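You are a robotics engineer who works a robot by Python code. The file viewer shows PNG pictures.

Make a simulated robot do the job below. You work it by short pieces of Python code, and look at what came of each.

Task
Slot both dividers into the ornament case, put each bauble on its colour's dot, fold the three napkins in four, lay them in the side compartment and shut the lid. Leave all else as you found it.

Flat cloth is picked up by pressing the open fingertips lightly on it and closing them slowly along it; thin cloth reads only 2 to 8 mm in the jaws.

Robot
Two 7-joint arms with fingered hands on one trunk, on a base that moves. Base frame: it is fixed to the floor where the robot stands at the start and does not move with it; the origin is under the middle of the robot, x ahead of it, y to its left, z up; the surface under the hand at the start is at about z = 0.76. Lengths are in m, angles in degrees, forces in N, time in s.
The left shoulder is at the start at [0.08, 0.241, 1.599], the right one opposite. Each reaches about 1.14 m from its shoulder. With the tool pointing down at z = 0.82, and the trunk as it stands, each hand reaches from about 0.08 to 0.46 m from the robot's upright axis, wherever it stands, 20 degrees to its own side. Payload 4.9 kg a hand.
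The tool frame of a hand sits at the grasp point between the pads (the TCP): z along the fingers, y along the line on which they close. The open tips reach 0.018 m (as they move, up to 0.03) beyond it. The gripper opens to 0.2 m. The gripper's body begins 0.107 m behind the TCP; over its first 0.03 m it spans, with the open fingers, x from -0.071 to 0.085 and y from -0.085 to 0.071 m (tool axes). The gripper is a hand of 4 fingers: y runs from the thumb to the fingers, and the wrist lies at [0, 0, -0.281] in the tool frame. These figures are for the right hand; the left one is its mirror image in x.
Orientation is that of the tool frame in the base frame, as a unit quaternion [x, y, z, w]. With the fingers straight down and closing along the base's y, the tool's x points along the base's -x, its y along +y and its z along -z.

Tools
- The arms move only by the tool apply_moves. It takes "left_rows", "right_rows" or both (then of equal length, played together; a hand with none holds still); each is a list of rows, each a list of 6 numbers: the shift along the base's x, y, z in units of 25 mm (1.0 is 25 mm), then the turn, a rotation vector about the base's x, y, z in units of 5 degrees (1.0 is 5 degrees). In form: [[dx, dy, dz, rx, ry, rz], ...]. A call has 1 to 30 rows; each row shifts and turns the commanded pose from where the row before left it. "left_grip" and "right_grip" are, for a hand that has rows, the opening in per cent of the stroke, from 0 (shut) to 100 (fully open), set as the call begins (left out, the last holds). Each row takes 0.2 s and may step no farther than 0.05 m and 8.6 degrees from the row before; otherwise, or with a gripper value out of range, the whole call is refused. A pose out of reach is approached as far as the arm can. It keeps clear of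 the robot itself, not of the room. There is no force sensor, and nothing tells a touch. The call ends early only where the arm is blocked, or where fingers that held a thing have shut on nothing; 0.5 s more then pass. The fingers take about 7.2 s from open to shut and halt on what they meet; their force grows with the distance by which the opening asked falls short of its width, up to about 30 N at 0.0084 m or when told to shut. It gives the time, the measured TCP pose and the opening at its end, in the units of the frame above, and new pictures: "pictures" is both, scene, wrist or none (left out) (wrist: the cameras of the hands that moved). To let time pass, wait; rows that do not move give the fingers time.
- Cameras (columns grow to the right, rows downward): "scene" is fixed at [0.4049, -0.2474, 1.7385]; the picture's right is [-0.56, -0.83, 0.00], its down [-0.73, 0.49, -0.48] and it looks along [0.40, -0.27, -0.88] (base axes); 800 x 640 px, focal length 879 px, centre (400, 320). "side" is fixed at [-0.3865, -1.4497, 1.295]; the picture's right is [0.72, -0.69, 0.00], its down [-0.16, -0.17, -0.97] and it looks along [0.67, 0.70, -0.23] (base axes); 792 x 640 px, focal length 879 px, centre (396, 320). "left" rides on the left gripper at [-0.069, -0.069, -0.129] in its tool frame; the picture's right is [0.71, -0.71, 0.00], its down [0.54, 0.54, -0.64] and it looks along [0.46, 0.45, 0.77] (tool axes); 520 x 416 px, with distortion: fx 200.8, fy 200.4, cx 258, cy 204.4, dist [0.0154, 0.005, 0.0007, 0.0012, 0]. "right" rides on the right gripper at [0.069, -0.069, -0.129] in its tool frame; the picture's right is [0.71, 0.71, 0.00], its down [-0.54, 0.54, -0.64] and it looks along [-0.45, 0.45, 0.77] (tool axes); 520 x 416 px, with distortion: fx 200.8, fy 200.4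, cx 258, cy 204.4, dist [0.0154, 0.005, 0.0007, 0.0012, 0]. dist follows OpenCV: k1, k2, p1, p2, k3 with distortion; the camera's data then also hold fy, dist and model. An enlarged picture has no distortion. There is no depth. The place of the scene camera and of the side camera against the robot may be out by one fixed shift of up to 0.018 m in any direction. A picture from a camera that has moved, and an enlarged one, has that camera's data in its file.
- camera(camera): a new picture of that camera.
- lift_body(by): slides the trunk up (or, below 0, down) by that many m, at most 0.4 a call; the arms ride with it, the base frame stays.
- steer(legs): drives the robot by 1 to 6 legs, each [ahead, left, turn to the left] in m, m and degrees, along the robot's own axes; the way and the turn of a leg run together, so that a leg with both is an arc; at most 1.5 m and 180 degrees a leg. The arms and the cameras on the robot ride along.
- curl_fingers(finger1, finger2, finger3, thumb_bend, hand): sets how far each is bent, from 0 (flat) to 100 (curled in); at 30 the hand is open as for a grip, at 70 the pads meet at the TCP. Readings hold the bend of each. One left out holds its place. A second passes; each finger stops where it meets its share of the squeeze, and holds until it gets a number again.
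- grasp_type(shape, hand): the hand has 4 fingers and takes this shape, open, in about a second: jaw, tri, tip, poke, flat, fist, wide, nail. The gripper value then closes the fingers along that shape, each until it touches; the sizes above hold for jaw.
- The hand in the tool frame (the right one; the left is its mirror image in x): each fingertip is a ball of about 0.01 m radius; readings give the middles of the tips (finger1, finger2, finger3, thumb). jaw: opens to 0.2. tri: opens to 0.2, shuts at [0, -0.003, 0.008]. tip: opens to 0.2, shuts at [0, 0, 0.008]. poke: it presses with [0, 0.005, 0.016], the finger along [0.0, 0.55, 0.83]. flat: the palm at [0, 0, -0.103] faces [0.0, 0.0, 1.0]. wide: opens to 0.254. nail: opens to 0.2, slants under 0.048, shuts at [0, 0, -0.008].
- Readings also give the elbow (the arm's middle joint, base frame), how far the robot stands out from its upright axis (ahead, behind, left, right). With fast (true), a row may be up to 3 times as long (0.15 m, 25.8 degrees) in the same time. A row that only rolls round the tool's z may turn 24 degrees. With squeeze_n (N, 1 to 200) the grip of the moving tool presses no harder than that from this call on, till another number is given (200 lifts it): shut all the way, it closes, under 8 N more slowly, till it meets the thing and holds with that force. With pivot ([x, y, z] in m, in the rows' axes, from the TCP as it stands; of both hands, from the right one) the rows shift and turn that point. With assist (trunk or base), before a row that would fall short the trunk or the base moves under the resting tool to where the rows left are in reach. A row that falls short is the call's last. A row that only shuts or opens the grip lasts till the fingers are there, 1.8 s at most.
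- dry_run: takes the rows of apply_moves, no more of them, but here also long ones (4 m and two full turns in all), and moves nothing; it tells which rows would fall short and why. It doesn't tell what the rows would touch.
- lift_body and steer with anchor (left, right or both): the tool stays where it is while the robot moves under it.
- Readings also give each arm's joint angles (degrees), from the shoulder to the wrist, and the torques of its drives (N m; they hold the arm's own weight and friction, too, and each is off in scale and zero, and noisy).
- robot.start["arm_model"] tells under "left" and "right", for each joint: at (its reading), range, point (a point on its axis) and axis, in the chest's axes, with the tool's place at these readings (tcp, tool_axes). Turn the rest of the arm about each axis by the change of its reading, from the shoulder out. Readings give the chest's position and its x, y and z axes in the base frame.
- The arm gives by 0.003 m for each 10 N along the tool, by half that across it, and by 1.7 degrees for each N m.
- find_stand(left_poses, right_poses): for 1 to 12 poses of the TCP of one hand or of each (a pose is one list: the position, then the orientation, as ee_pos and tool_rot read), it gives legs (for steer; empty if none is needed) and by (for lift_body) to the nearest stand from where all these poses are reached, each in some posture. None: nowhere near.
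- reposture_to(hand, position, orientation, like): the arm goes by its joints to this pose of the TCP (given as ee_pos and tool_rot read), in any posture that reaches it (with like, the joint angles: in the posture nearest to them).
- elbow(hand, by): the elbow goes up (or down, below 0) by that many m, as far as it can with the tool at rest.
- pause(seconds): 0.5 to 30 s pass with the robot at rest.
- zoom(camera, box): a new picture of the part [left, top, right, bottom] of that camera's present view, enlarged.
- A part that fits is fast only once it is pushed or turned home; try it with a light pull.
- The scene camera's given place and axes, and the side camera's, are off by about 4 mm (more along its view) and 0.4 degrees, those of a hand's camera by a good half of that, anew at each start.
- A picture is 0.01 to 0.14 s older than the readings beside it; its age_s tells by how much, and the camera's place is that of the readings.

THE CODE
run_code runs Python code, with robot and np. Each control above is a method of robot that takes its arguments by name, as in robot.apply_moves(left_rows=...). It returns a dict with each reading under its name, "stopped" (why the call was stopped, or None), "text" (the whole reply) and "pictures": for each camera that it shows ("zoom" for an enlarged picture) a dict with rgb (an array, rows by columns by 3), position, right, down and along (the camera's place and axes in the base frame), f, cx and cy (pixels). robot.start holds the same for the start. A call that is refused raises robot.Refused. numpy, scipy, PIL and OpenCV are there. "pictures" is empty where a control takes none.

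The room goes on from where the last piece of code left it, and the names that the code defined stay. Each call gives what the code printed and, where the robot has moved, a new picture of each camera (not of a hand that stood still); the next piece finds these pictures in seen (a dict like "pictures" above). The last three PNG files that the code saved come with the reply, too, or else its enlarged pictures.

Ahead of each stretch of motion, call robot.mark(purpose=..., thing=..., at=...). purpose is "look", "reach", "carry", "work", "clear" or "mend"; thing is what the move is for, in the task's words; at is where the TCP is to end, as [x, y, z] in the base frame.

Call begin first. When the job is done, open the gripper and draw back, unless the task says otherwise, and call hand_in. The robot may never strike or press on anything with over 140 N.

Request:
begin()

```text
The code runs in /workdir/runs/start0.
time: 0.0
left_ee_pos: [0.4959, -0.0446, 1.0141]
left_tool_rot: [0.001, 1.0, 0.0, -0.001]
left_grip_width: 0.2
left_shape: jaw
left_bend: [30.0, 30.0, 30.0, 30.0]
left_fingertips: [[-0.1101, 0.0003, 0.0078], [0.0002, 0.11, 0.0079], [0.1099, -0.0003, 0.0072], [-0.0002, -0.1101, 0.0085]]
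left_joint angles: [-95.9, 52.1, 102.0, 106.0, -50.3, -90.7, 76.0]
left_joint torques: [-1.1, 22.0, -11.63, 6.92, -0.03, -0.19, -0.02]
left_elbow: [0.084, -0.109, 1.318]
right_ee_pos: [0.5585, -0.5908, 0.9358]
right_tool_rot: [0.0, 1.0, 0.001, -0.001]
right_grip_width: 0.2
right_shape: jaw
right_bend: [30.0, 30.0, 30.0, 30.0]
right_fingertips: [[0.1088, -0.0003, 0.0074], [-0.0003, 0.1092, 0.0081], [-0.1088, -0.0002, 0.0073], [0.0001, -0.1096, 0.0076]]
right_joint angles: [-94.8, -48.1, 86.7, 82.9, 48.4, -82.7, -88.4]
right_joint torques: [-2.93, -37.33, 16.06, 10.36, 0.03, 0.27, -0.51]
right_elbow: [0.149, -0.568, 1.299]
trunk travel left (down, up): [-0.617, 0.223]
robot x, y, heading: [0.0, -0.0017, -0.0]
stands out: [0.68, 0.3, 0.33, 0.71]
chest position: [0.0043, -0.0054, 1.5993]
chest axes: [[1.0, 0.0, -0.0027], [0.0, 1.0, 0.0034], [0.0027, -0.0034, 1.0]]
at 0 s; pictures: scene, right, left, side
```

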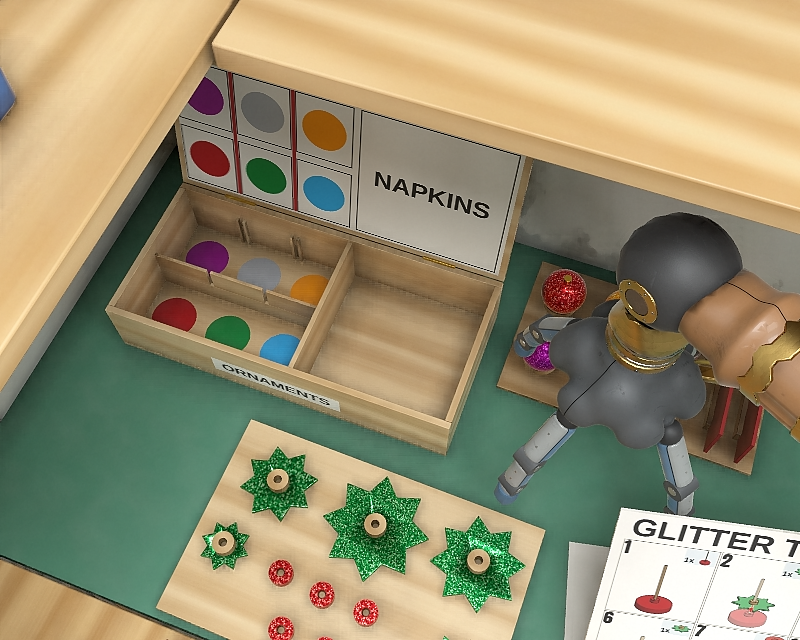

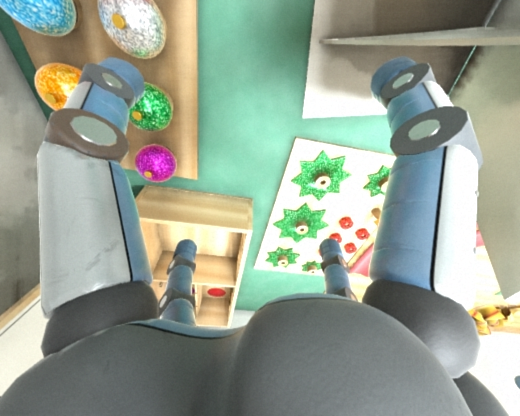

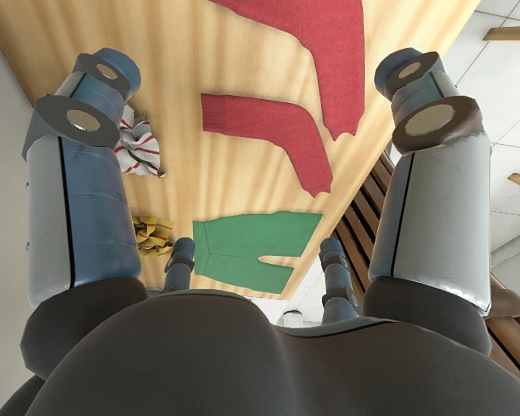

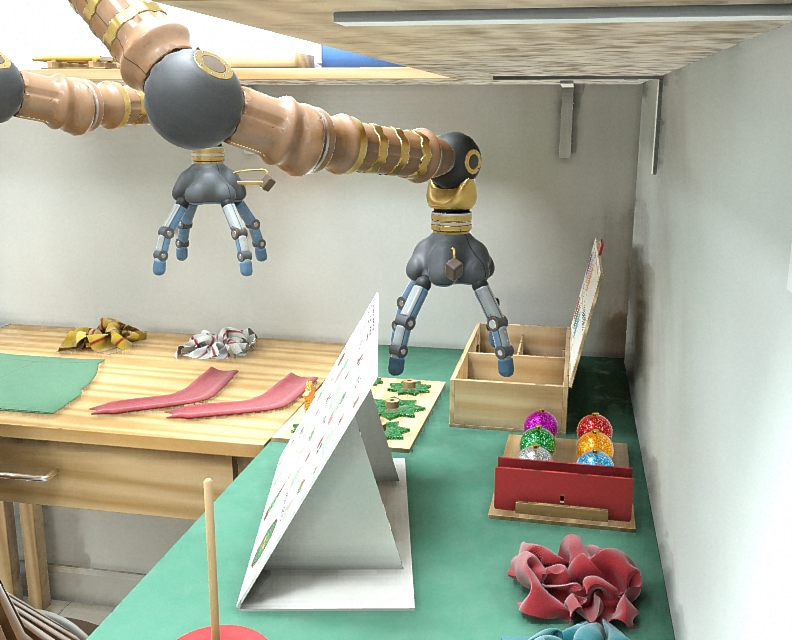

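```python
import json
print(robot.start.keys())
for k,v in robot.start['pictures'].items():
    print(k,{a:(b if a!='rgb' else b.shape) for a,b in v.items()})
print(json.dumps(robot.start['arm_model'],indent=0)[:4000])
print([m for m in dir(robot) if not m.startswith('_')])
r=robot.zoom(camera='side',box=[400,380,720,640])
r=robot.zoom(camera='side',box=[0,280,400,480])
r=robot.zoom(camera='scene',box=[480,200,800,520])
```

```text
dict_keys(['stopped', 'text', 'time', 'left_ee_pos', 'left_tool_rot', 'left_grip_width', 'left_shape', 'left_bend', 'left_fingertips', 'left_joint angles', 'left_joint torques', 'left_elbow', 'right_ee_pos', 'right_tool_rot', 'right_grip_width', 'right_shape', 'right_bend', 'right_fingertips', 'right_joint angles', 'right_joint torques', 'right_elbow', 'trunk travel left (down, up)', 'robot x, y, heading', 'stands out', 'chest position', 'chest axes', 'pictures', 'arm_model'])
scene {'position': array([ 0.4049, -0.2474,  1.7385]), 'right': array([-0.562 , -0.8271,  0.    ]), 'down': array([-0.726 ,  0.4933, -0.4791]), 'along': array([ 0.3963, -0.2693, -0.8778]), 'f': 879.2, 'cx': 400.0, 'cy': 320.0, 'age_s': 0.014, 'rgb': (640, 800, 3)}
right {'position': array([ 0.4903, -0.6606,  1.0653]), 'right': array([-0.7069,  0.7074,  0.0023]), 'down': array([0.543 , 0.5406, 0.6425]), 'along': array([ 0.4532,  0.4554, -0.7663]), 'f': 200.8, 'cx': 258.0, 'cy': 204.4, 'fy': 200.4, 'dist': array([0.0154, 0.005 , 0.0007, 0.0012, 0.    ]), 'model': 'radial', 'age_s': 0.033, 'rgb': (416, 520, 3)}
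left {'position': array([ 0.5646, -0.1132,  1.1427]), 'right': array([-0.7085, -0.7057,  0.0026]), 'down': array([-0.5386,  0.5431,  0.6442]), 'along': array([-0.456 ,  0.455 , -0.7649]), 'f': 200.8, 'cx': 258.0, 'cy': 204.4, 'fy': 200.4, 'dist': array([0.0154, 0.005 , 0.0007, 0.0012, 0.    ]), 'model': 'radial', 'age_s': 0.048, 'rgb': (416, 520, 3)}
side {'position': array([-0.3865, -1.4497,  1.295 ]), 'right': array([ 0.7221, -0.6918,  0.    ]), 'down': array([-0.1599, -0.1669, -0.9729]), 'along': array([ 0.6731,  0.7025, -0.2311]), 'f': 879.2, 'cx': 396.0, 'cy': 320.0, 'age_s': 0.028, 'rgb': (640, 792, 3)}
{
"left": {
"at": [
-95.93,
52.08,
102.0,
106.01,
-50.28,
-90.71,
75.96
],
"range": [
[
-107.0,
107.0
],
[
-66.0,
124.0
],
[
-147.0,
147.0
],
[
2.0,
147.0
],
[
-164.0,
164.0
],
[
-115.0,
115.0
],
[
-172.0,
172.0
]
],
"point": [
[
0.0753,
0.2467,
0.1098
],
[
0.0756,
0.2463,
-0.0005
],
[
0.0649,
0.1408,
-0.0826
],
[
0.0808,
-0.1044,
-0.2809
],
[
0.2171,
-0.1035,
-0.3053
],
[
0.4894,
-0.0357,
-0.3015
],
[
0.4897,
-0.0362,
-0.3715
]
],
"axis": [
[
-0.0027,
0.0034,
1.0
],
[
-0.9947,
0.1032,
-0.0031
],
[
0.0798,
0.7867,
0.6121
],
[
0.1427,
-0.6168,
0.7741
],
[
-0.9703,
-0.2416,
-0.0137
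],
[
0.2416,
-0.9704,
0.0078
],
[
-0.0032,
0.0072,
1.0
]
],
"slides": [
false,
false,
false,
false,
false,
false,
false
],
"tcp": [
0.4903,
-0.0377,
-0.5822
],
"tool_axes": [
[
-1.0,
0.0011,
-0.0032
],
[
0.0012,
1.0,
-0.0072
],
[
0.0032,
-0.0072,
-1.0
]
]
},
"right": {
"at": [
-94.78,
-48.1,
86.73,
82.85,
48.4,
-82.74,
-88.41
],
"range": [
[
-107.0,
107.0
],
[
-66.0,
124.0
],
[
-147.0,
147.0
],
[
2.0,
147.0
],
[
-164.0,
164.0
],
[
-115.0,
115.0
],
[
-172.0,
172.0
]
],
"point": [
[
0.0753,
-0.2352,
0.1115
],
[
0.0756,
-0.2356,
0.0012
],
[
0.0842,
-0.3354,
-0.0881
],
[
0.1453,
-0.5633,
-0.298
],
[
0.2738,
-0.5908,
-0.3413
],
[
0.5523,
-0.5831,
-0.3757
],
[
0.5526,
-0.5834,
-0.4457
]
],
"axis": [
[
0.0027,
-0.0034,
-1.0
],
[
0.9965,
0.0834,
0.0024
],
[
0.0639,
-0.744,
-0.6651
],
[
0.1104,
-0.6571,
0.7457
],
[
0.9921,
0.0275,
-0.1226
],
[
0.0284,
-0.9996,
0.0053
],
[
0.0039,
-0.0052,
-1.0
]
],
"slides": [
false,
false,
false,
false,
false,
false,
false
],
"tcp": [
0.5534,
-0.5845,
-0.6564
],
"tool_axes": [
[
-1.0,
-0.0006,
-0.0039
],
[
-0.0006,
1.0,
-0.0052
],
[
0.0039,
-0.0052,
-1.0
]
]
}
}
['Refused', 'start']
at 0 s; pictures: 002_zoom.png, 003_zoom.png, 004_zoom.png
```

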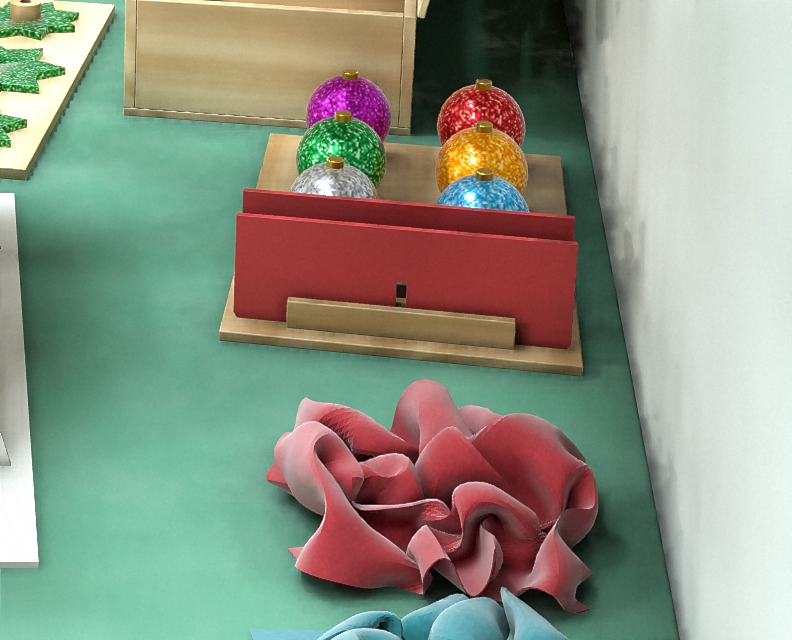

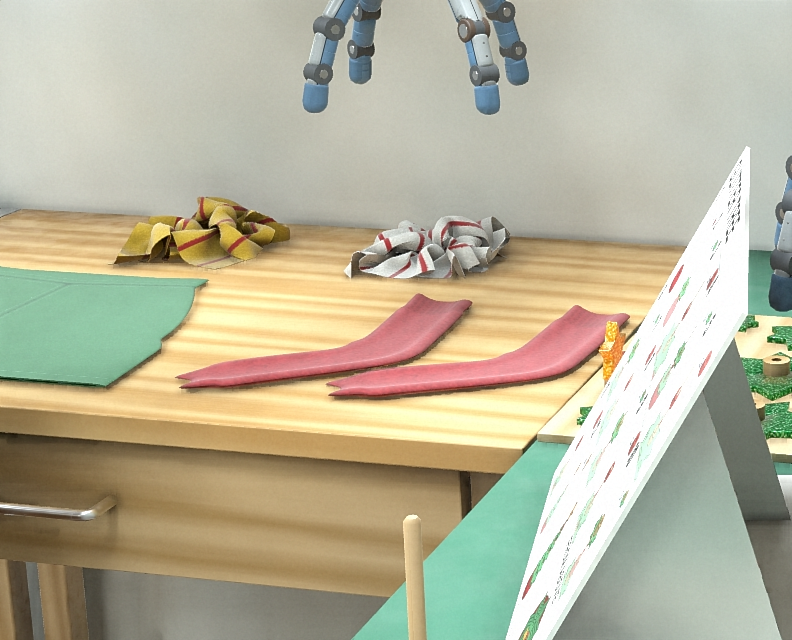

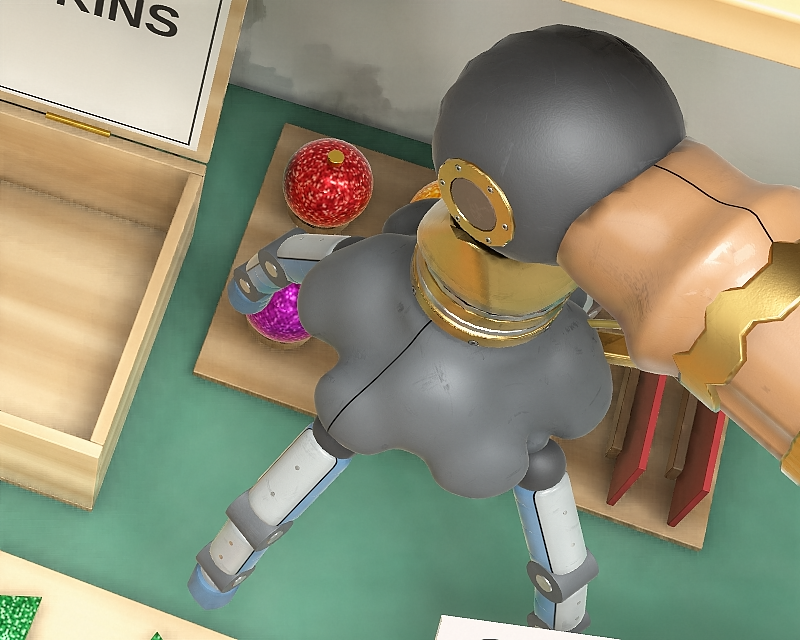

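```python
import cv2
from PIL import Image
from scipy.spatial.transform import Rotation as R
np.set_printoptions(precision=4,suppress=True,linewidth=160)
def ray(c,u,v):
    fx=c['f'];fy=c.get('fy',fx)
    x=(u-c['cx'])/fx;y=(v-c['cy'])/fy
    if c.get('dist') is not None and len(np.atleast_1d(c.get('dist')))>1:
        K=np.array([[fx,0,c['cx']],[0,fy,c['cy']],[0,0,1.]])
        p=cv2.undistortPoints(np.array([[[u,v]]],float),K,np.array(c['dist'],float))[0,0]
        x,y=p
    d=np.array(c['right'])*x+np.array(c['down'])*y+np.array(c['along'])
    return np.array(c['position'],float),d/np.linalg.norm(d)
def onz(c,u,v,z):
    p,d=ray(c,u,v);return p+d*(z-p[2])/d[2]
def proj(c,P):
    P=np.array(P,float)-np.array(c['position'])
    X=np.array([P@c['right'],P@c['down'],P@c['along']]).T
    x=X[...,0]/X[...,2];y=X[...,1]/X[...,2]
    fx=c['f'];fy=c.get('fy',fx)
    if c.get('dist') is not None and len(np.atleast_1d(c.get('dist')))>1:
        k1,k2,p1,p2,k3=c['dist'];r2=x*x+y*y;rad=1+k1*r2+k2*r2**2+k3*r2**3
        x,y=x*rad+2*p1*x*y+p2*(r2+2*x*x),y*rad+p1*(r2+2*y*y)+2*p2*x*y
    return np.stack([x*fx+c['cx'],y*fy+c['cy']],-1)
def tri(*obs):
    A=np.zeros((3,3));b=np.zeros(3);rs=[]
    for c,u,v in obs:
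        p,d=ray(c,u,v);M=np.eye(3)-np.outer(d,d);A+=M;b+=M@p;rs.append((p,d))
    X=np.linalg.solve(A,b)
    return X,[np.linalg.norm(np.cross(X-p,d)) for p,d in rs]
S0=robot.start['pictures']
sc=S0['scene'];sd=S0['side']
print('case front right bottom',tri((sc,446,453),(sd,450,425)))
print('case front right top',tri((sc,451,425),(sd,451,378)))
print('case back right top',tri((sc,503,283),(sd,569,386)))
print('red cap',tri((sc,567,277),(sd,595,413)))
for n,(u,v) in dict(tab1=(0,555),tab2=(200,640),c1=(106,310),wall=(520,238),wall2=(640,280),back=(170,150),left=(0,420)).items():
    print(n,onz(sc,u,v,0.76))
for n,(u,v) in dict(red=(578,600),blue=(570,640),wall=(660,600),wall2=(625,358),edge=(95,630),edge2=(272,443),peg=(220,640),card1=(240,608),card2=(414,608),card3=(405,460),tray1=(489,517),tray2=(635,530)).items():
    print(n,onz(sd,u,v,0.76))
def ortho(c,z,x0,x1,y0,y1,s=500):
    xs=np.arange(x1,x0,-1/s);ys=np.arange(y1,y0,-1/s)
    X,Y=np.meshgrid(xs,ys,indexing='ij')
    P=np.stack([X,Y,np.full_like(X,z)],-1)
    uv=proj(c,P.reshape(-1,3)).reshape(len(xs),len(ys),2).astype(np.float32)
    front=((P-c['position'])@c['along'])>0.01
    im=cv2.remap(c['rgb'],uv[...,0],uv[...,1],cv2.INTER_CUBIC)
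    im[~front]=0
    return im
ims=[ortho(S0[k],0.76,-0.6,1.4,-1.6,0.8,300) for k in ['scene','side','right','left']]
Image.fromarray(np.vstack([np.hstack(ims[:2]),np.hstack(ims[2:])])).save('o.png')
```

```text
case front right bottom (array([ 0.6648, -0.4881,  0.7733]), [np.float64(0.0015149569374380348), np.float64(0.0015149569374381404)])
case front right top (array([ 0.6643, -0.4895,  0.8578]), [np.float64(0.001809969629310478), np.float64(0.0018099696293106026)])
case back right top (array([ 0.7775, -0.6467,  0.854 ]), [np.float64(0.0003181988649595807), np.float64(0.0003181988649595075)])
red cap (array([ 0.7467, -0.7217,  0.8351]), [np.float64(0.0023993738852527567), np.float64(0.002399373885252572)])
tab1 [ 0.8504 -0.015   0.76  ]
tab2 [ 0.6466 -0.1559  0.76  ]
c1 [ 1.0695 -0.2455  0.76  ]
wall [ 0.8598 -0.7503  0.76  ]
wall2 [ 0.7203 -0.839   0.76  ]
back [ 1.257  -0.4322  0.76  ]
left [ 1.0025 -0.0762  0.76  ]
red [ 0.3767 -0.9491  0.76  ]
blue [ 0.3063 -0.9882  0.76  ]
wall [ 0.4433 -1.0129  0.76  ]
wall2 [ 1.2867 -0.4408  0.76  ]
edge [-0.0422 -0.6292  0.76  ]
edge2 [ 0.4132 -0.3181  0.76  ]
peg [ 0.0435 -0.7364  0.76  ]
card1 [ 0.0928 -0.6999  0.76  ]
card2 [ 0.2319 -0.8331  0.76  ]
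card3 [ 0.5213 -0.5227  0.76  ]
tray1 [ 0.4637 -0.7445  0.76  ]
tray2 [ 0.573  -0.9019  0.76  ]
at 0 s; pictures: o.png
```

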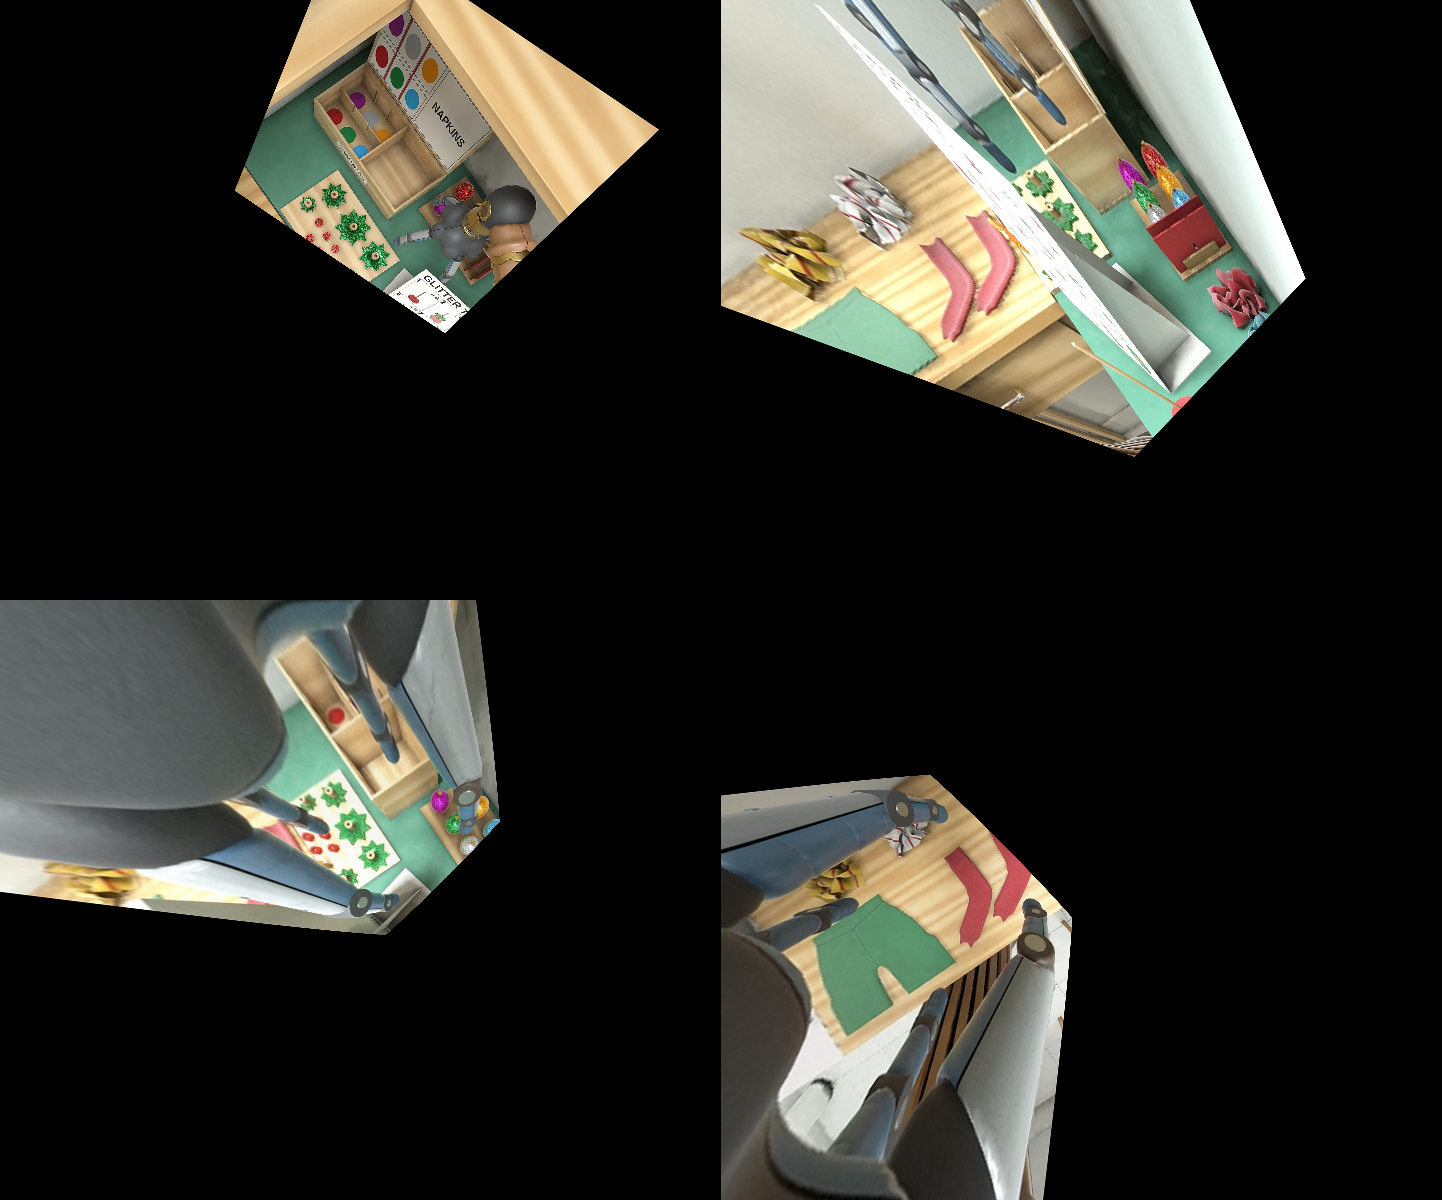

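```python
lf=S0['left'];rt=S0['right']
print('sock1 cuff',tri((lf,202,95),(sd,210,367)),tri((lf,203,130),(sd,237,372)))
print('shorts',tri((lf,194,222),(sd,104,360)))
Z={}
Z['a']=robot.zoom(camera='scene',box=[90,150,390,390])['pictures']['zoom']
Z['b']=robot.zoom(camera='scene',box=[270,230,570,470])['pictures']['zoom']
Z['c']=robot.zoom(camera='side',box=[0,400,300,640])['pictures']['zoom']
print({a:(b if a!='rgb' else b.shape) for a,b in Z['a'].items()})
```

```text
sock1 cuff (array([0.5479, 0.02  , 0.7883]), [np.float64(0.033589562746233016), np.float64(0.03358956274623315)]) (array([0.5573, 0.0326, 0.7821]), [np.float64(0.019915118703535798), np.float64(0.01991511870353586)])
shorts (array([0.4138, 0.2737, 0.7749]), [np.float64(0.008284246747568134), np.float64(0.008284246747568105)])
{'position': array([ 0.4049, -0.2474,  1.7385]), 'right': array([-0.562 , -0.8271,  0.    ]), 'down': array([-0.726 ,  0.4933, -0.4791]), 'along': array([ 0.3963, -0.2693, -0.8778]), 'f': 2344.5, 'cx': 826.7, 'cy': 453.3, 'age_s': 0.014, 'rgb': (640, 800, 3)}
at 0 s; pictures: 005_zoom.png, 006_zoom.png, 007_zoom.png
```

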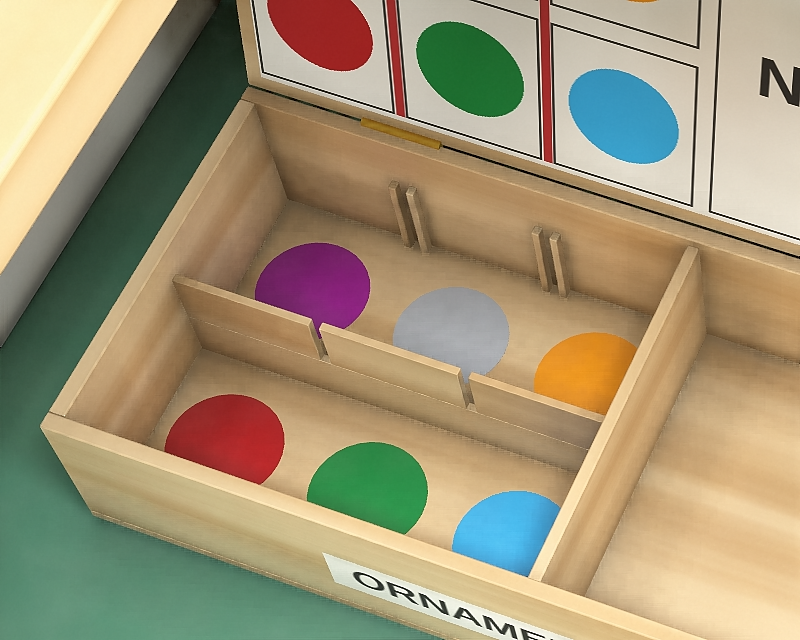

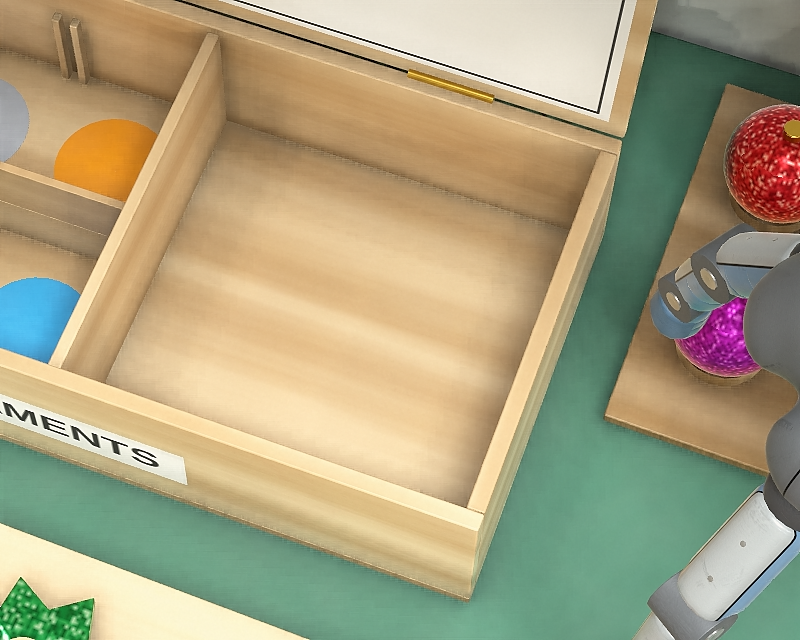

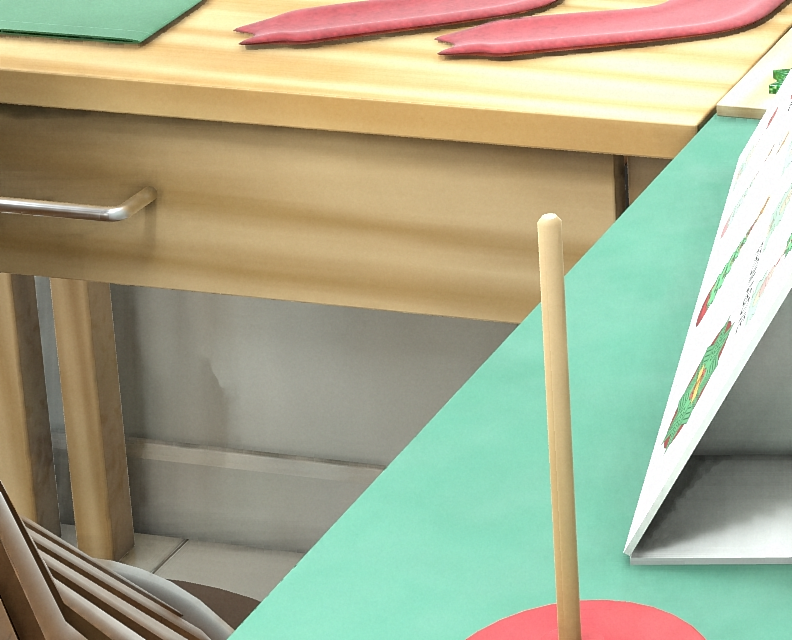

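```python
def tips(st,h):
    Rm=R.from_quat(st[h+'_tool_rot']).as_matrix()
    return np.array(st[h+'_ee_pos'])+np.array(st[h+'_fingertips'])@Rm.T
def draw(c,pts,name=None,rad=None,col=(255,0,0),lines=None,scale=1):
    im=np.ascontiguousarray(c['rgb'].copy())
    if scale!=1: im=cv2.resize(im,None,fx=scale,fy=scale,interpolation=cv2.INTER_CUBIC)
    for P in pts:
        dep=(np.array(P)-c['position'])@c['along']
        if dep<0.01: continue
        uv=proj(c,P)*scale
        if np.abs(uv).max()>1e4: continue
        r=3 if rad is None else rad*c['f']/dep*scale
        cv2.circle(im,(int(uv[0]*16),int(uv[1]*16)),int(r*16),col,1,cv2.LINE_AA,4)
    for L in (lines or []):
        L=np.array(L,float)
        for a,b in zip(L[:-1],L[1:]):
            PP=np.linspace(a,b,12)
            ok=((PP-c['position'])@c['along'])>0.02
            uv=proj(c,PP[ok])*scale
            if len(uv)>1 and np.abs(uv).max()<1e4: cv2.polylines(im,[np.int32(uv*16)],False,col,1,cv2.LINE_AA,4)
    if name: Image.fromarray(im).save(name)
    return im
def zm(cam,box):
    return robot.zoom(camera=cam,box=[int(b) for b in box])['pictures']['zoom']
T=np.vstack([tips(robot.start,'left'),tips(robot.start,'right')]);print(T)
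Z['t1']=zm('side',[370,280,530,410]);draw(Z['t1'],T,'t1.png',0.01)
Z['t2']=zm('side',[130,180,290,310]);draw(Z['t2'],T,'t2.png',0.01)
Z['t3']=zm('scene',[470,310,730,518]);draw(Z['t3'],T,'t3.png',0.01);
```

```text
[[ 0.606  -0.0445  1.0061]
 [ 0.4959  0.0654  1.0062]
 [ 0.386  -0.0447  1.0071]
 [ 0.4959 -0.1547  1.0056]
 [ 0.4497 -0.5911  0.9286]
 [ 0.5588 -0.4816  0.9279]
 [ 0.6673 -0.591   0.9283]
 [ 0.5584 -0.7004  0.928 ]]
at 0 s; pictures: t1.png, t2.png, t3.png
```

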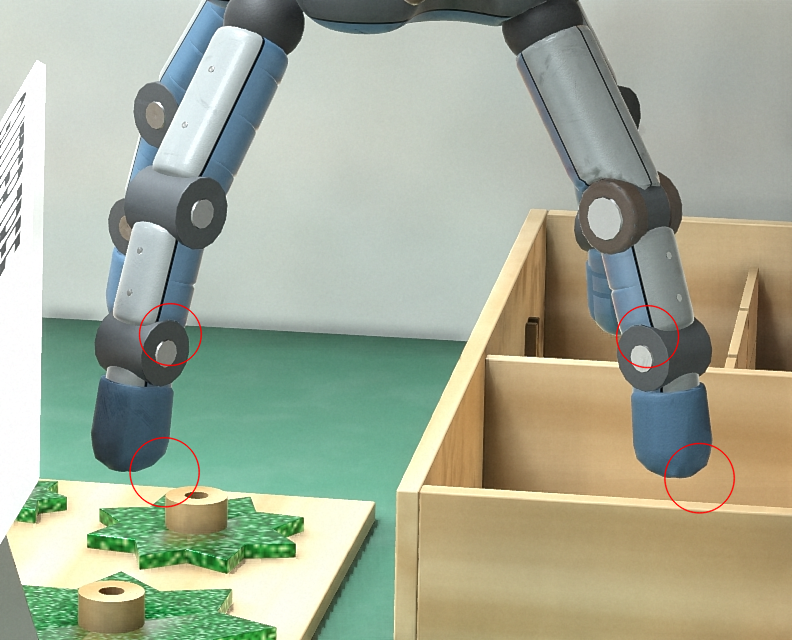

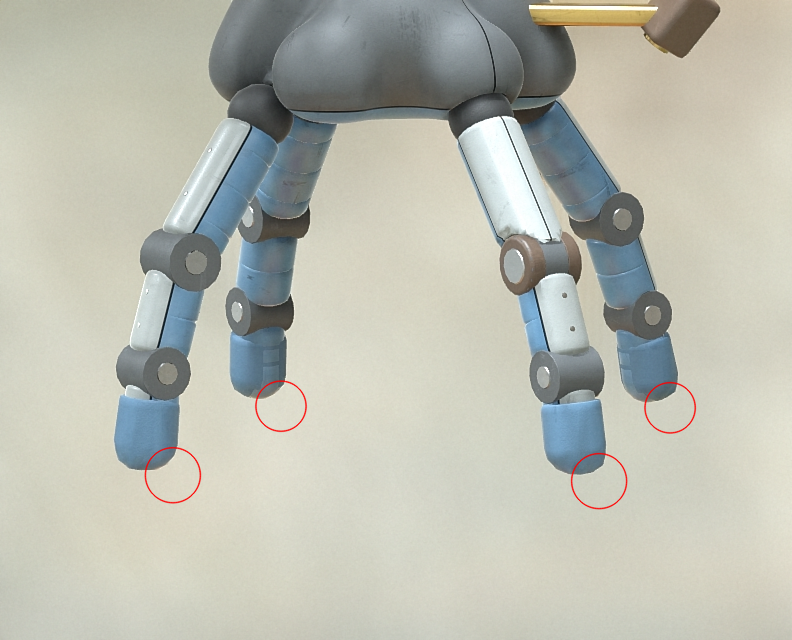

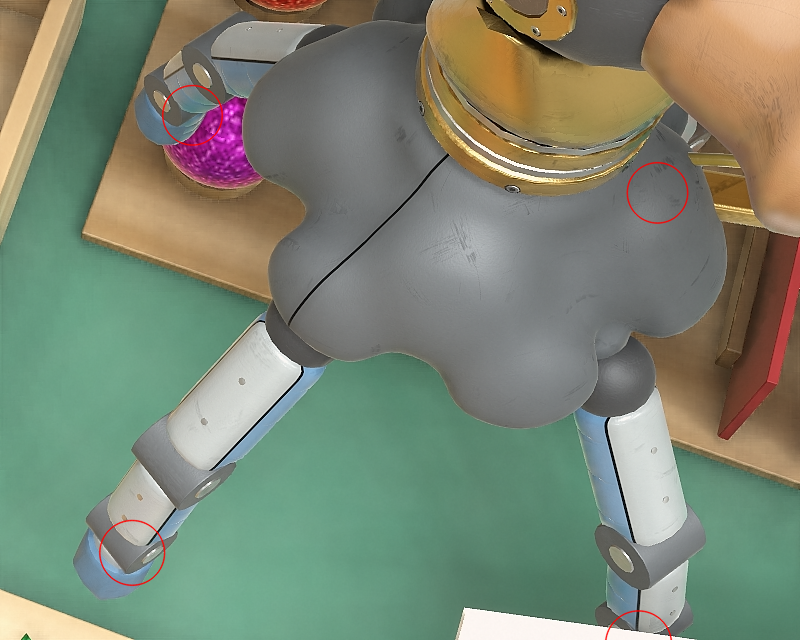

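```python
Z['r1']=zm('right',[110,130,290,274])
Z['r2']=zm('right',[240,120,420,264])
Z['r3']=zm('right',[0,0,240,192])
print({a:(b if a!='rgb' else b.shape) for a,b in Z['r1'].items()})
```

```text
{'position': array([ 0.4903, -0.6606,  1.0653]), 'right': array([-0.7069,  0.7074,  0.0023]), 'down': array([0.543 , 0.5406, 0.6425]), 'along': array([ 0.4532,  0.4554, -0.7663]), 'f': 582.2, 'cx': 426.6, 'cy': 215.7, 'age_s': 0.033, 'rgb': (417, 520, 3)}
at 0 s; pictures: 011_zoom.png, 012_zoom.png, 013_zoom.png
```

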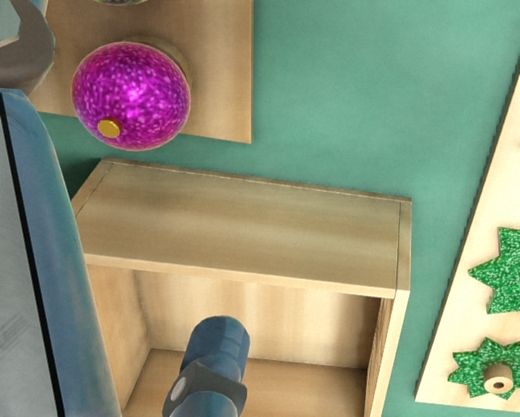

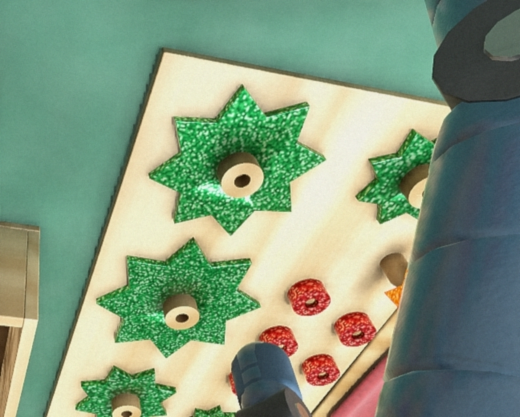

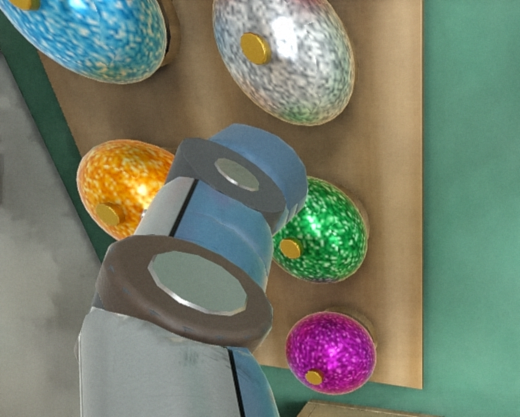

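```python
Z['s1']=zm('side',[430,300,610,445])
Z['s2']=zm('side',[480,400,650,537])
Z['d']=zm('scene',[230,400,560,640])
```

```text
at 0 s; pictures: 014_zoom.png, 015_zoom.png, 016_zoom.png
```

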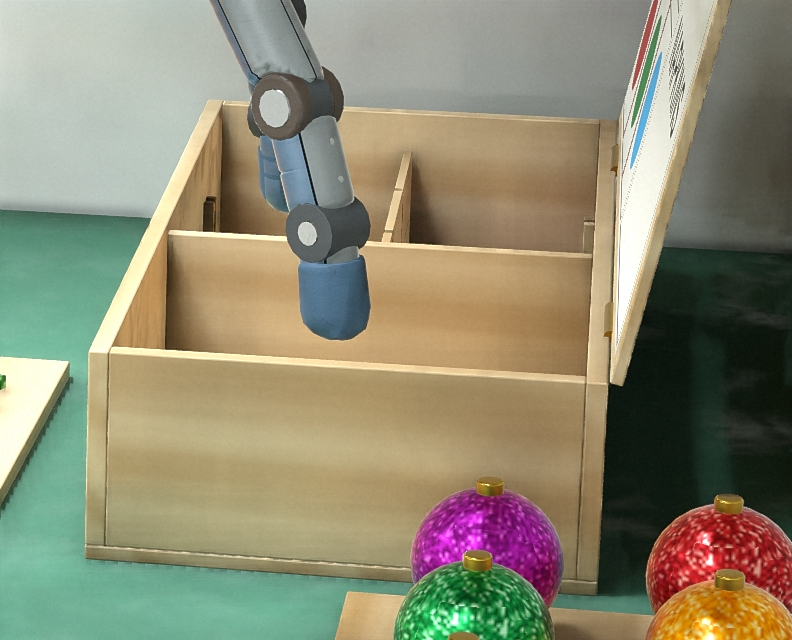

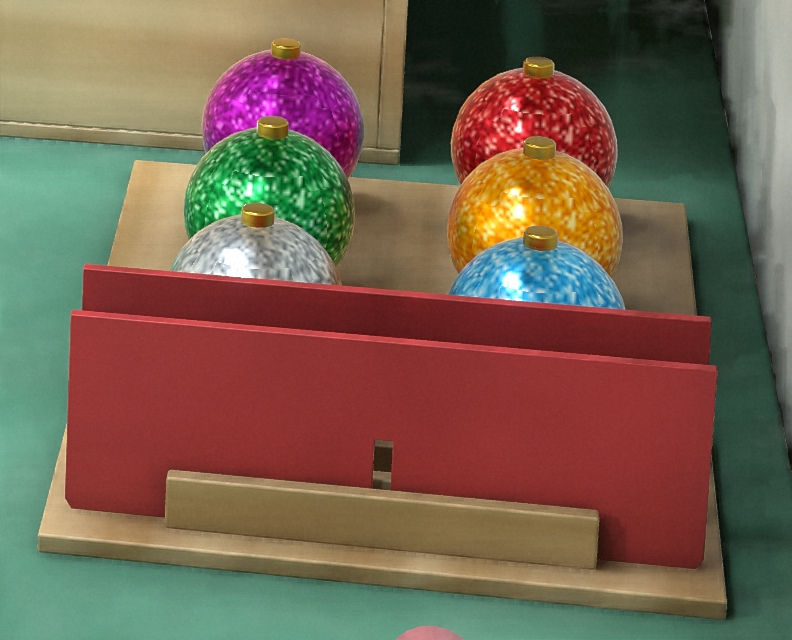

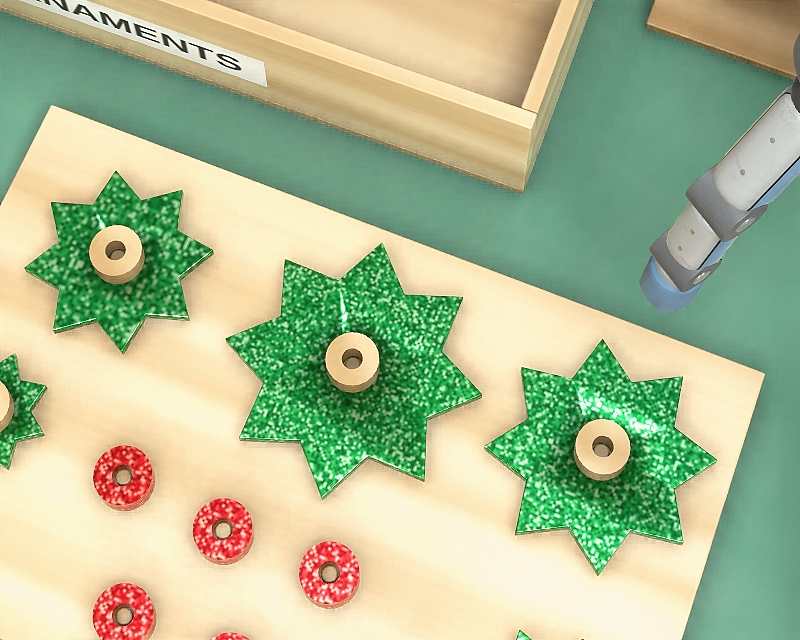

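```python
from scipy.optimize import least_squares
S0R=R.from_quat(robot.start['right_tool_rot']).as_matrix()
CAL={'scene':np.zeros(6),'side':np.zeros(6),'right':np.zeros(6),'left':np.zeros(6)}
def corr(c,name,cal=None):
    "correction in camera axes for hand cams (pos, rot); base axes pos for fixed"
    p=(cal or CAL)[name]
    A=np.array([c['right'],c['down'],c['along']],float).T
    U,_,Vt=np.linalg.svd(A);A=U@Vt
    d=dict(c)
    d['position']=np.array(c['position'])+(A@p[:3] if name in('left','right') else p[:3])
    A2=A@R.from_rotvec(p[3:]).as_matrix()
    d['right'],d['down'],d['along']=A2.T
    return d
CN={'a':'scene','b':'scene','d':'scene','t3':'scene','s1':'side','s2':'side','t1':'side','t2':'side','c':'side','r1':'right','r2':'right','r3':'right'}
OBS={
'FRB':[('b',470,600),('s1',85,558),('r1',412,198)],
'FRT':[('b',479,532),('s1',89,352),('r1',410,290)],
'BRT':[('b',622,140),('s1',609,385)],
'BRB':[('s1',597,594),('r1',100,158)],
'FLT':[('a',41,426),('s1',207,100)],
'BLT':[('a',248,87),('s1',617,120)],
'trayFL':[('b',605,417),('s2',135,160),('r1',252,142)],
'trayBL':[('b',728,84),('s2',685,203)],
'h1':[('d',116,250),('r2',127,412),('t1',196,495)],
'h2':[('d',352,358),('r2',182,317),('t1',111,591)],
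'h3':[('d',602,446),('r2',242,180)],
'bc1':[('d',53,105),('r1',420,400),('t1',374,503)],
'bc2':[('d',765,375),('r2',163,48)],
'purple':[('s2',286,43),('r1',109,128)],
'green':[('s2',273,121),('r3',290,249)],
'silver':[('s2',258,208),('r3',255,49)],
'orange':[('s2',539,141),('r3',107,213)],
'red':[('s2',539,62),('b',793,128)],
'partF':[('b',58,366),('s1',168,233)],
'partB':[('b',212,34),('s1',592,256)],
}
KNOWN=[(T[4],'t1',131,436,4),(T[7],'t1',671,442,4),(T[2],'t2',146,442,4),(T[1],'t2',258,372,4),(T[3],'t2',574,446,4),(T[0],'t2',649,376,4),(T[5],'t3',110,566,5),(T[6],'t3',166,115,5)]
def bundle(verbose=True):
    names=list(OBS)
    X0=[tri(*[(corr(Z[k],CN[k]),u,v) for k,u,v in OBS[n]])[0] for n in names]
    def unpack(x):
        sh=x[:3]
        cal={'scene':x[3:9]+np.r_[sh,0,0,0],'side':x[9:15]+np.r_[sh,0,0,0],'right':x[15:21],'left':x[21:27]}
        return cal,x[27:].reshape(-1,3)
    def res(x):
        cal,P=unpack(x);r=[x[:3]/0.01]
        for i in(3,9): r+= [x[i:i+3]/0.004,x[i+3:i+6]/np.radians(0.3)]
        for i in(15,21): r+=[x[i:i+3]/0.002,x[i+3:i+6]/np.radians(0.2)]
        cc={k:corr(Z[k],CN[k],cal) for k in CN}
        for n,p in zip(names,P):
            for k,u,v in OBS[n]: r.append((proj(cc[k],p)-[u,v])/1.5)
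        for p,k,u,v,s in KNOWN: r.append((proj(cc[k],p)-[u,v])/s)
        return np.concatenate(r)
    s=least_squares(res,np.r_[np.zeros(27),np.ravel(X0)],loss='soft_l1',x_scale=0.01)
    cal,P=unpack(s.x);CAL.update(cal)
    cc={k:corr(Z[k],CN[k]) for k in CN}
    PT=dict(zip(names,P))
    if verbose:
        for k in cal: print(k,cal[k][:3],np.degrees(cal[k][3:]))
        for n in names: print(n,PT[n],[np.round(proj(cc[k],PT[n])-[u,v],1).tolist() for k,u,v in OBS[n]])
        for p,k,u,v,s_ in KNOWN: print(k,proj(cc[k],p)-[u,v])
    return PT
PT=bundle()
```

```text
scene [ 0.0016 -0.0099 -0.0107] [0.0133 0.1227 0.2971]
side [ 0.005  -0.0069 -0.0076] [-0.1293  0.0255 -0.1925]
right [ 0.0002 -0.0008 -0.0009] [-0.0352  0.0942  0.1583]
left [ 0. -0.  0.] [ 0. -0.  0.]
FRB [ 0.6645 -0.4985  0.7615] [[-0.4, 1.6], [0.8, -0.8], [-0.6, -1.0]]
FRT [ 0.6641 -0.4983  0.8447] [[-0.0, -0.6], [-0.5, 0.0], [-0.0, -0.3]]
BRT [ 0.777  -0.6582  0.8442] [[-0.0, 0.3], [0.2, -0.1]]
BRB [ 0.7773 -0.6577  0.7614] [[1.0, -0.7], [3.4, -0.9]]
FLT [ 1.008  -0.2581  0.8442] [[-0.0, 0.1], [0.1, -0.0]]
BLT [ 1.1205 -0.4177  0.844 ] [[0.1, -0.8], [-0.6, 0.4]]
trayFL [ 0.6996 -0.599   0.7661] [[0.3, -1.0], [-1.0, 0.5], [-0.3, 0.4]]
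trayBL [ 0.8059 -0.7556  0.7662] [[0.0, -0.3], [-0.2, 0.1]]
h1 [ 0.7416 -0.3225  0.7862] [[0.2, -0.3], [0.2, 1.4], [-0.2, 0.5]]
h2 [ 0.6386 -0.3836  0.7863] [[0.1, -0.1], [0.5, 0.6], [0.2, 0.3]]
h3 [ 0.5442 -0.4522  0.7861] [[-0.1, -0.2], [0.2, -0.2]]
bc1 [ 0.828  -0.3357  0.7675] [[0.1, 0.1], [-4.6, 0.4], [-0.6, 0.1]]
bc2 [ 0.531  -0.5368  0.7654] [[-0.2, -0.3], [0.3, -0.3]]
purple [ 0.6974 -0.6642  0.8271] [[-0.1, 0.0], [-0.1, 0.0]]
green [ 0.6333 -0.7075  0.8271] [[0.1, -0.1], [0.2, -0.1]]
silver [ 0.5688 -0.7508  0.8271] [[-0.5, 0.2], [-0.7, 0.2]]
orange [ 0.679  -0.7774  0.8277] [[0.1, -0.1], [0.2, -0.1]]
red [ 0.7455 -0.7331  0.8266] [[0.6, -0.3], [-0.1, 1.0]]
partF [ 0.8243 -0.3972  0.8409] [[-0.1, 1.6], [1.4, -0.5]]
partB [ 0.9286 -0.5416  0.8401] [[0.0, -0.3], [-0.2, 0.1]]
t1 [ 1.4429 -0.592 ]
t1 [-3.7665  1.0185]
t2 [ 1.7808 -2.1674]
t2 [0.2059 0.9214]
t2 [0.1697 1.0922]
t2 [-1.5711 -0.1383]
t3 [ 0.1478 -3.7186]
t3 [4.5012 2.3364]
at 0 s; pictures: none, as the robot has not moved
```

```python
lv=(PT['FLT']-PT['FRT'])+(PT['BLT']-PT['BRT']);lv[2]=0;lv/=np.linalg.norm(lv)
wv=np.array([lv[1],-lv[0],0]);HEAD=np.degrees(np.arctan2(wv[1],wv[0]));print(wv,lv,HEAD)
RW=np.array([wv,lv,[0,0,1]]).T
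def W(p): return np.array(p)@RW      # base -> case-aligned (w,l,z)
def B(p): return np.array(p)@RW.T    # case-aligned -> base
for n in PT: print(n,W(PT[n]))
C={k:corr(Z[k],CN[k]) for k in CN}
scc=corr(sc,'scene');sdc=corr(sd,'side')
def onw(c,u,v,w):
    p,d=ray(c,u,v);p=W(p);d=W(d);return p+d*(w-p[0])/d[0]
def onl(c,u,v,l):
    p,d=ray(c,u,v);p=W(p);d=W(d);return p+d*(l-p[1])/d[1]
def oz(c,u,v,z): return W(onz(c,u,v,z))
print('dots')
for n,(u,v) in dict(purple=(313,288),silver=(451,333),red=(225,441),green=(367,489)).items(): print(n,oz(C['a'],u,v,0.766))
print('long divider top end',W(tri((C['a'],177,279),(C['s1'],407,153))[0]))
print('edge green',oz(sdc,95,630,.761),oz(C['c'],718,115,.761),oz(C['c'],230,640,.761))
print('wall',oz(scc,520,238,.761),oz(sdc,660,600,.761),oz(sdc,625,358,.761),oz(scc,170,150,.761))
print('wood table',oz(C['c'],697,130,.78),oz(C['c'],0,68,.78),oz(scc,0,555,.78),oz(scc,200,640,.78))
print('card',[oz(sdc,*p,.761) for p in[(240,608),(414,608),(405,460)]])
print('tray',[oz(C['s2'],*p,.766) for p in[(39,536),(727,603)]])
Z['e']=zm('scene',[170,200,330,328]);Z['f']=zm('scene',[660,360,800,472]);Z['g']=zm('side',[520,210,680,340])
```

```text
[ 0.573  -0.8195  0.    ] [0.8195 0.573  0.    ] -55.03732866225195
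FRB [0.7893 0.2589 0.7615]
FRT [0.7889 0.2587 0.8447]
BRT [0.9846 0.2596 0.8442]
BRB [0.9844 0.2601 0.7614]
FLT [0.7891 0.6782 0.8442]
BLT [0.9844 0.6789 0.844 ]
trayFL [0.8918 0.2301 0.7661]
trayBL [1.081  0.2274 0.7662]
h1 [0.6893 0.423  0.7862]
h2 [0.6803 0.3035 0.7863]
h3 [0.6824 0.1869 0.7861]
bc1 [0.7496 0.4862 0.7675]
bc2 [0.7442 0.1275 0.7654]
purple [0.944  0.191  0.8271]
green [0.9428 0.1136 0.8271]
silver [0.9412 0.0359 0.8271]
orange [1.0262 0.111  0.8277]
red [1.028  0.1908 0.8266]
partF [0.7979 0.4479 0.8409]
partB [0.976  0.4507 0.8401]
dots
purple [0.9338 0.6365 0.766 ]
silver [0.934  0.5628 0.766 ]
red [0.8429 0.6369 0.766 ]
green [0.8432 0.5634 0.766 ]
long divider top end [0.8865 0.6694 0.825 ]
edge green [ 0.5119 -0.4122  0.761 ] [0.5155 0.1333 0.761 ] [ 0.5133 -0.4299  0.761 ]
wall [1.1091 0.2662 0.761 ] [ 1.0922 -0.2345  0.761 ] [1.1056 0.7607 0.761 ] [1.0794 0.7683 0.761 ]
wood table [0.5279 0.0618 0.78  ] [0.0661 0.0718 0.78  ] [0.5093 0.6688 0.78  ] [0.5066 0.4287 0.78  ]
card [array([ 0.644 , -0.3429,  0.761 ]), array([ 0.8287, -0.3049,  0.761 ]), array([0.7422, 0.0997, 0.761 ])]
tray [array([ 0.8871, -0.0734,  0.766 ]), array([ 1.0761, -0.0762,  0.766 ])]
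at 0 s; pictures: 017_zoom.png, 018_zoom.png, 019_zoom.png
```

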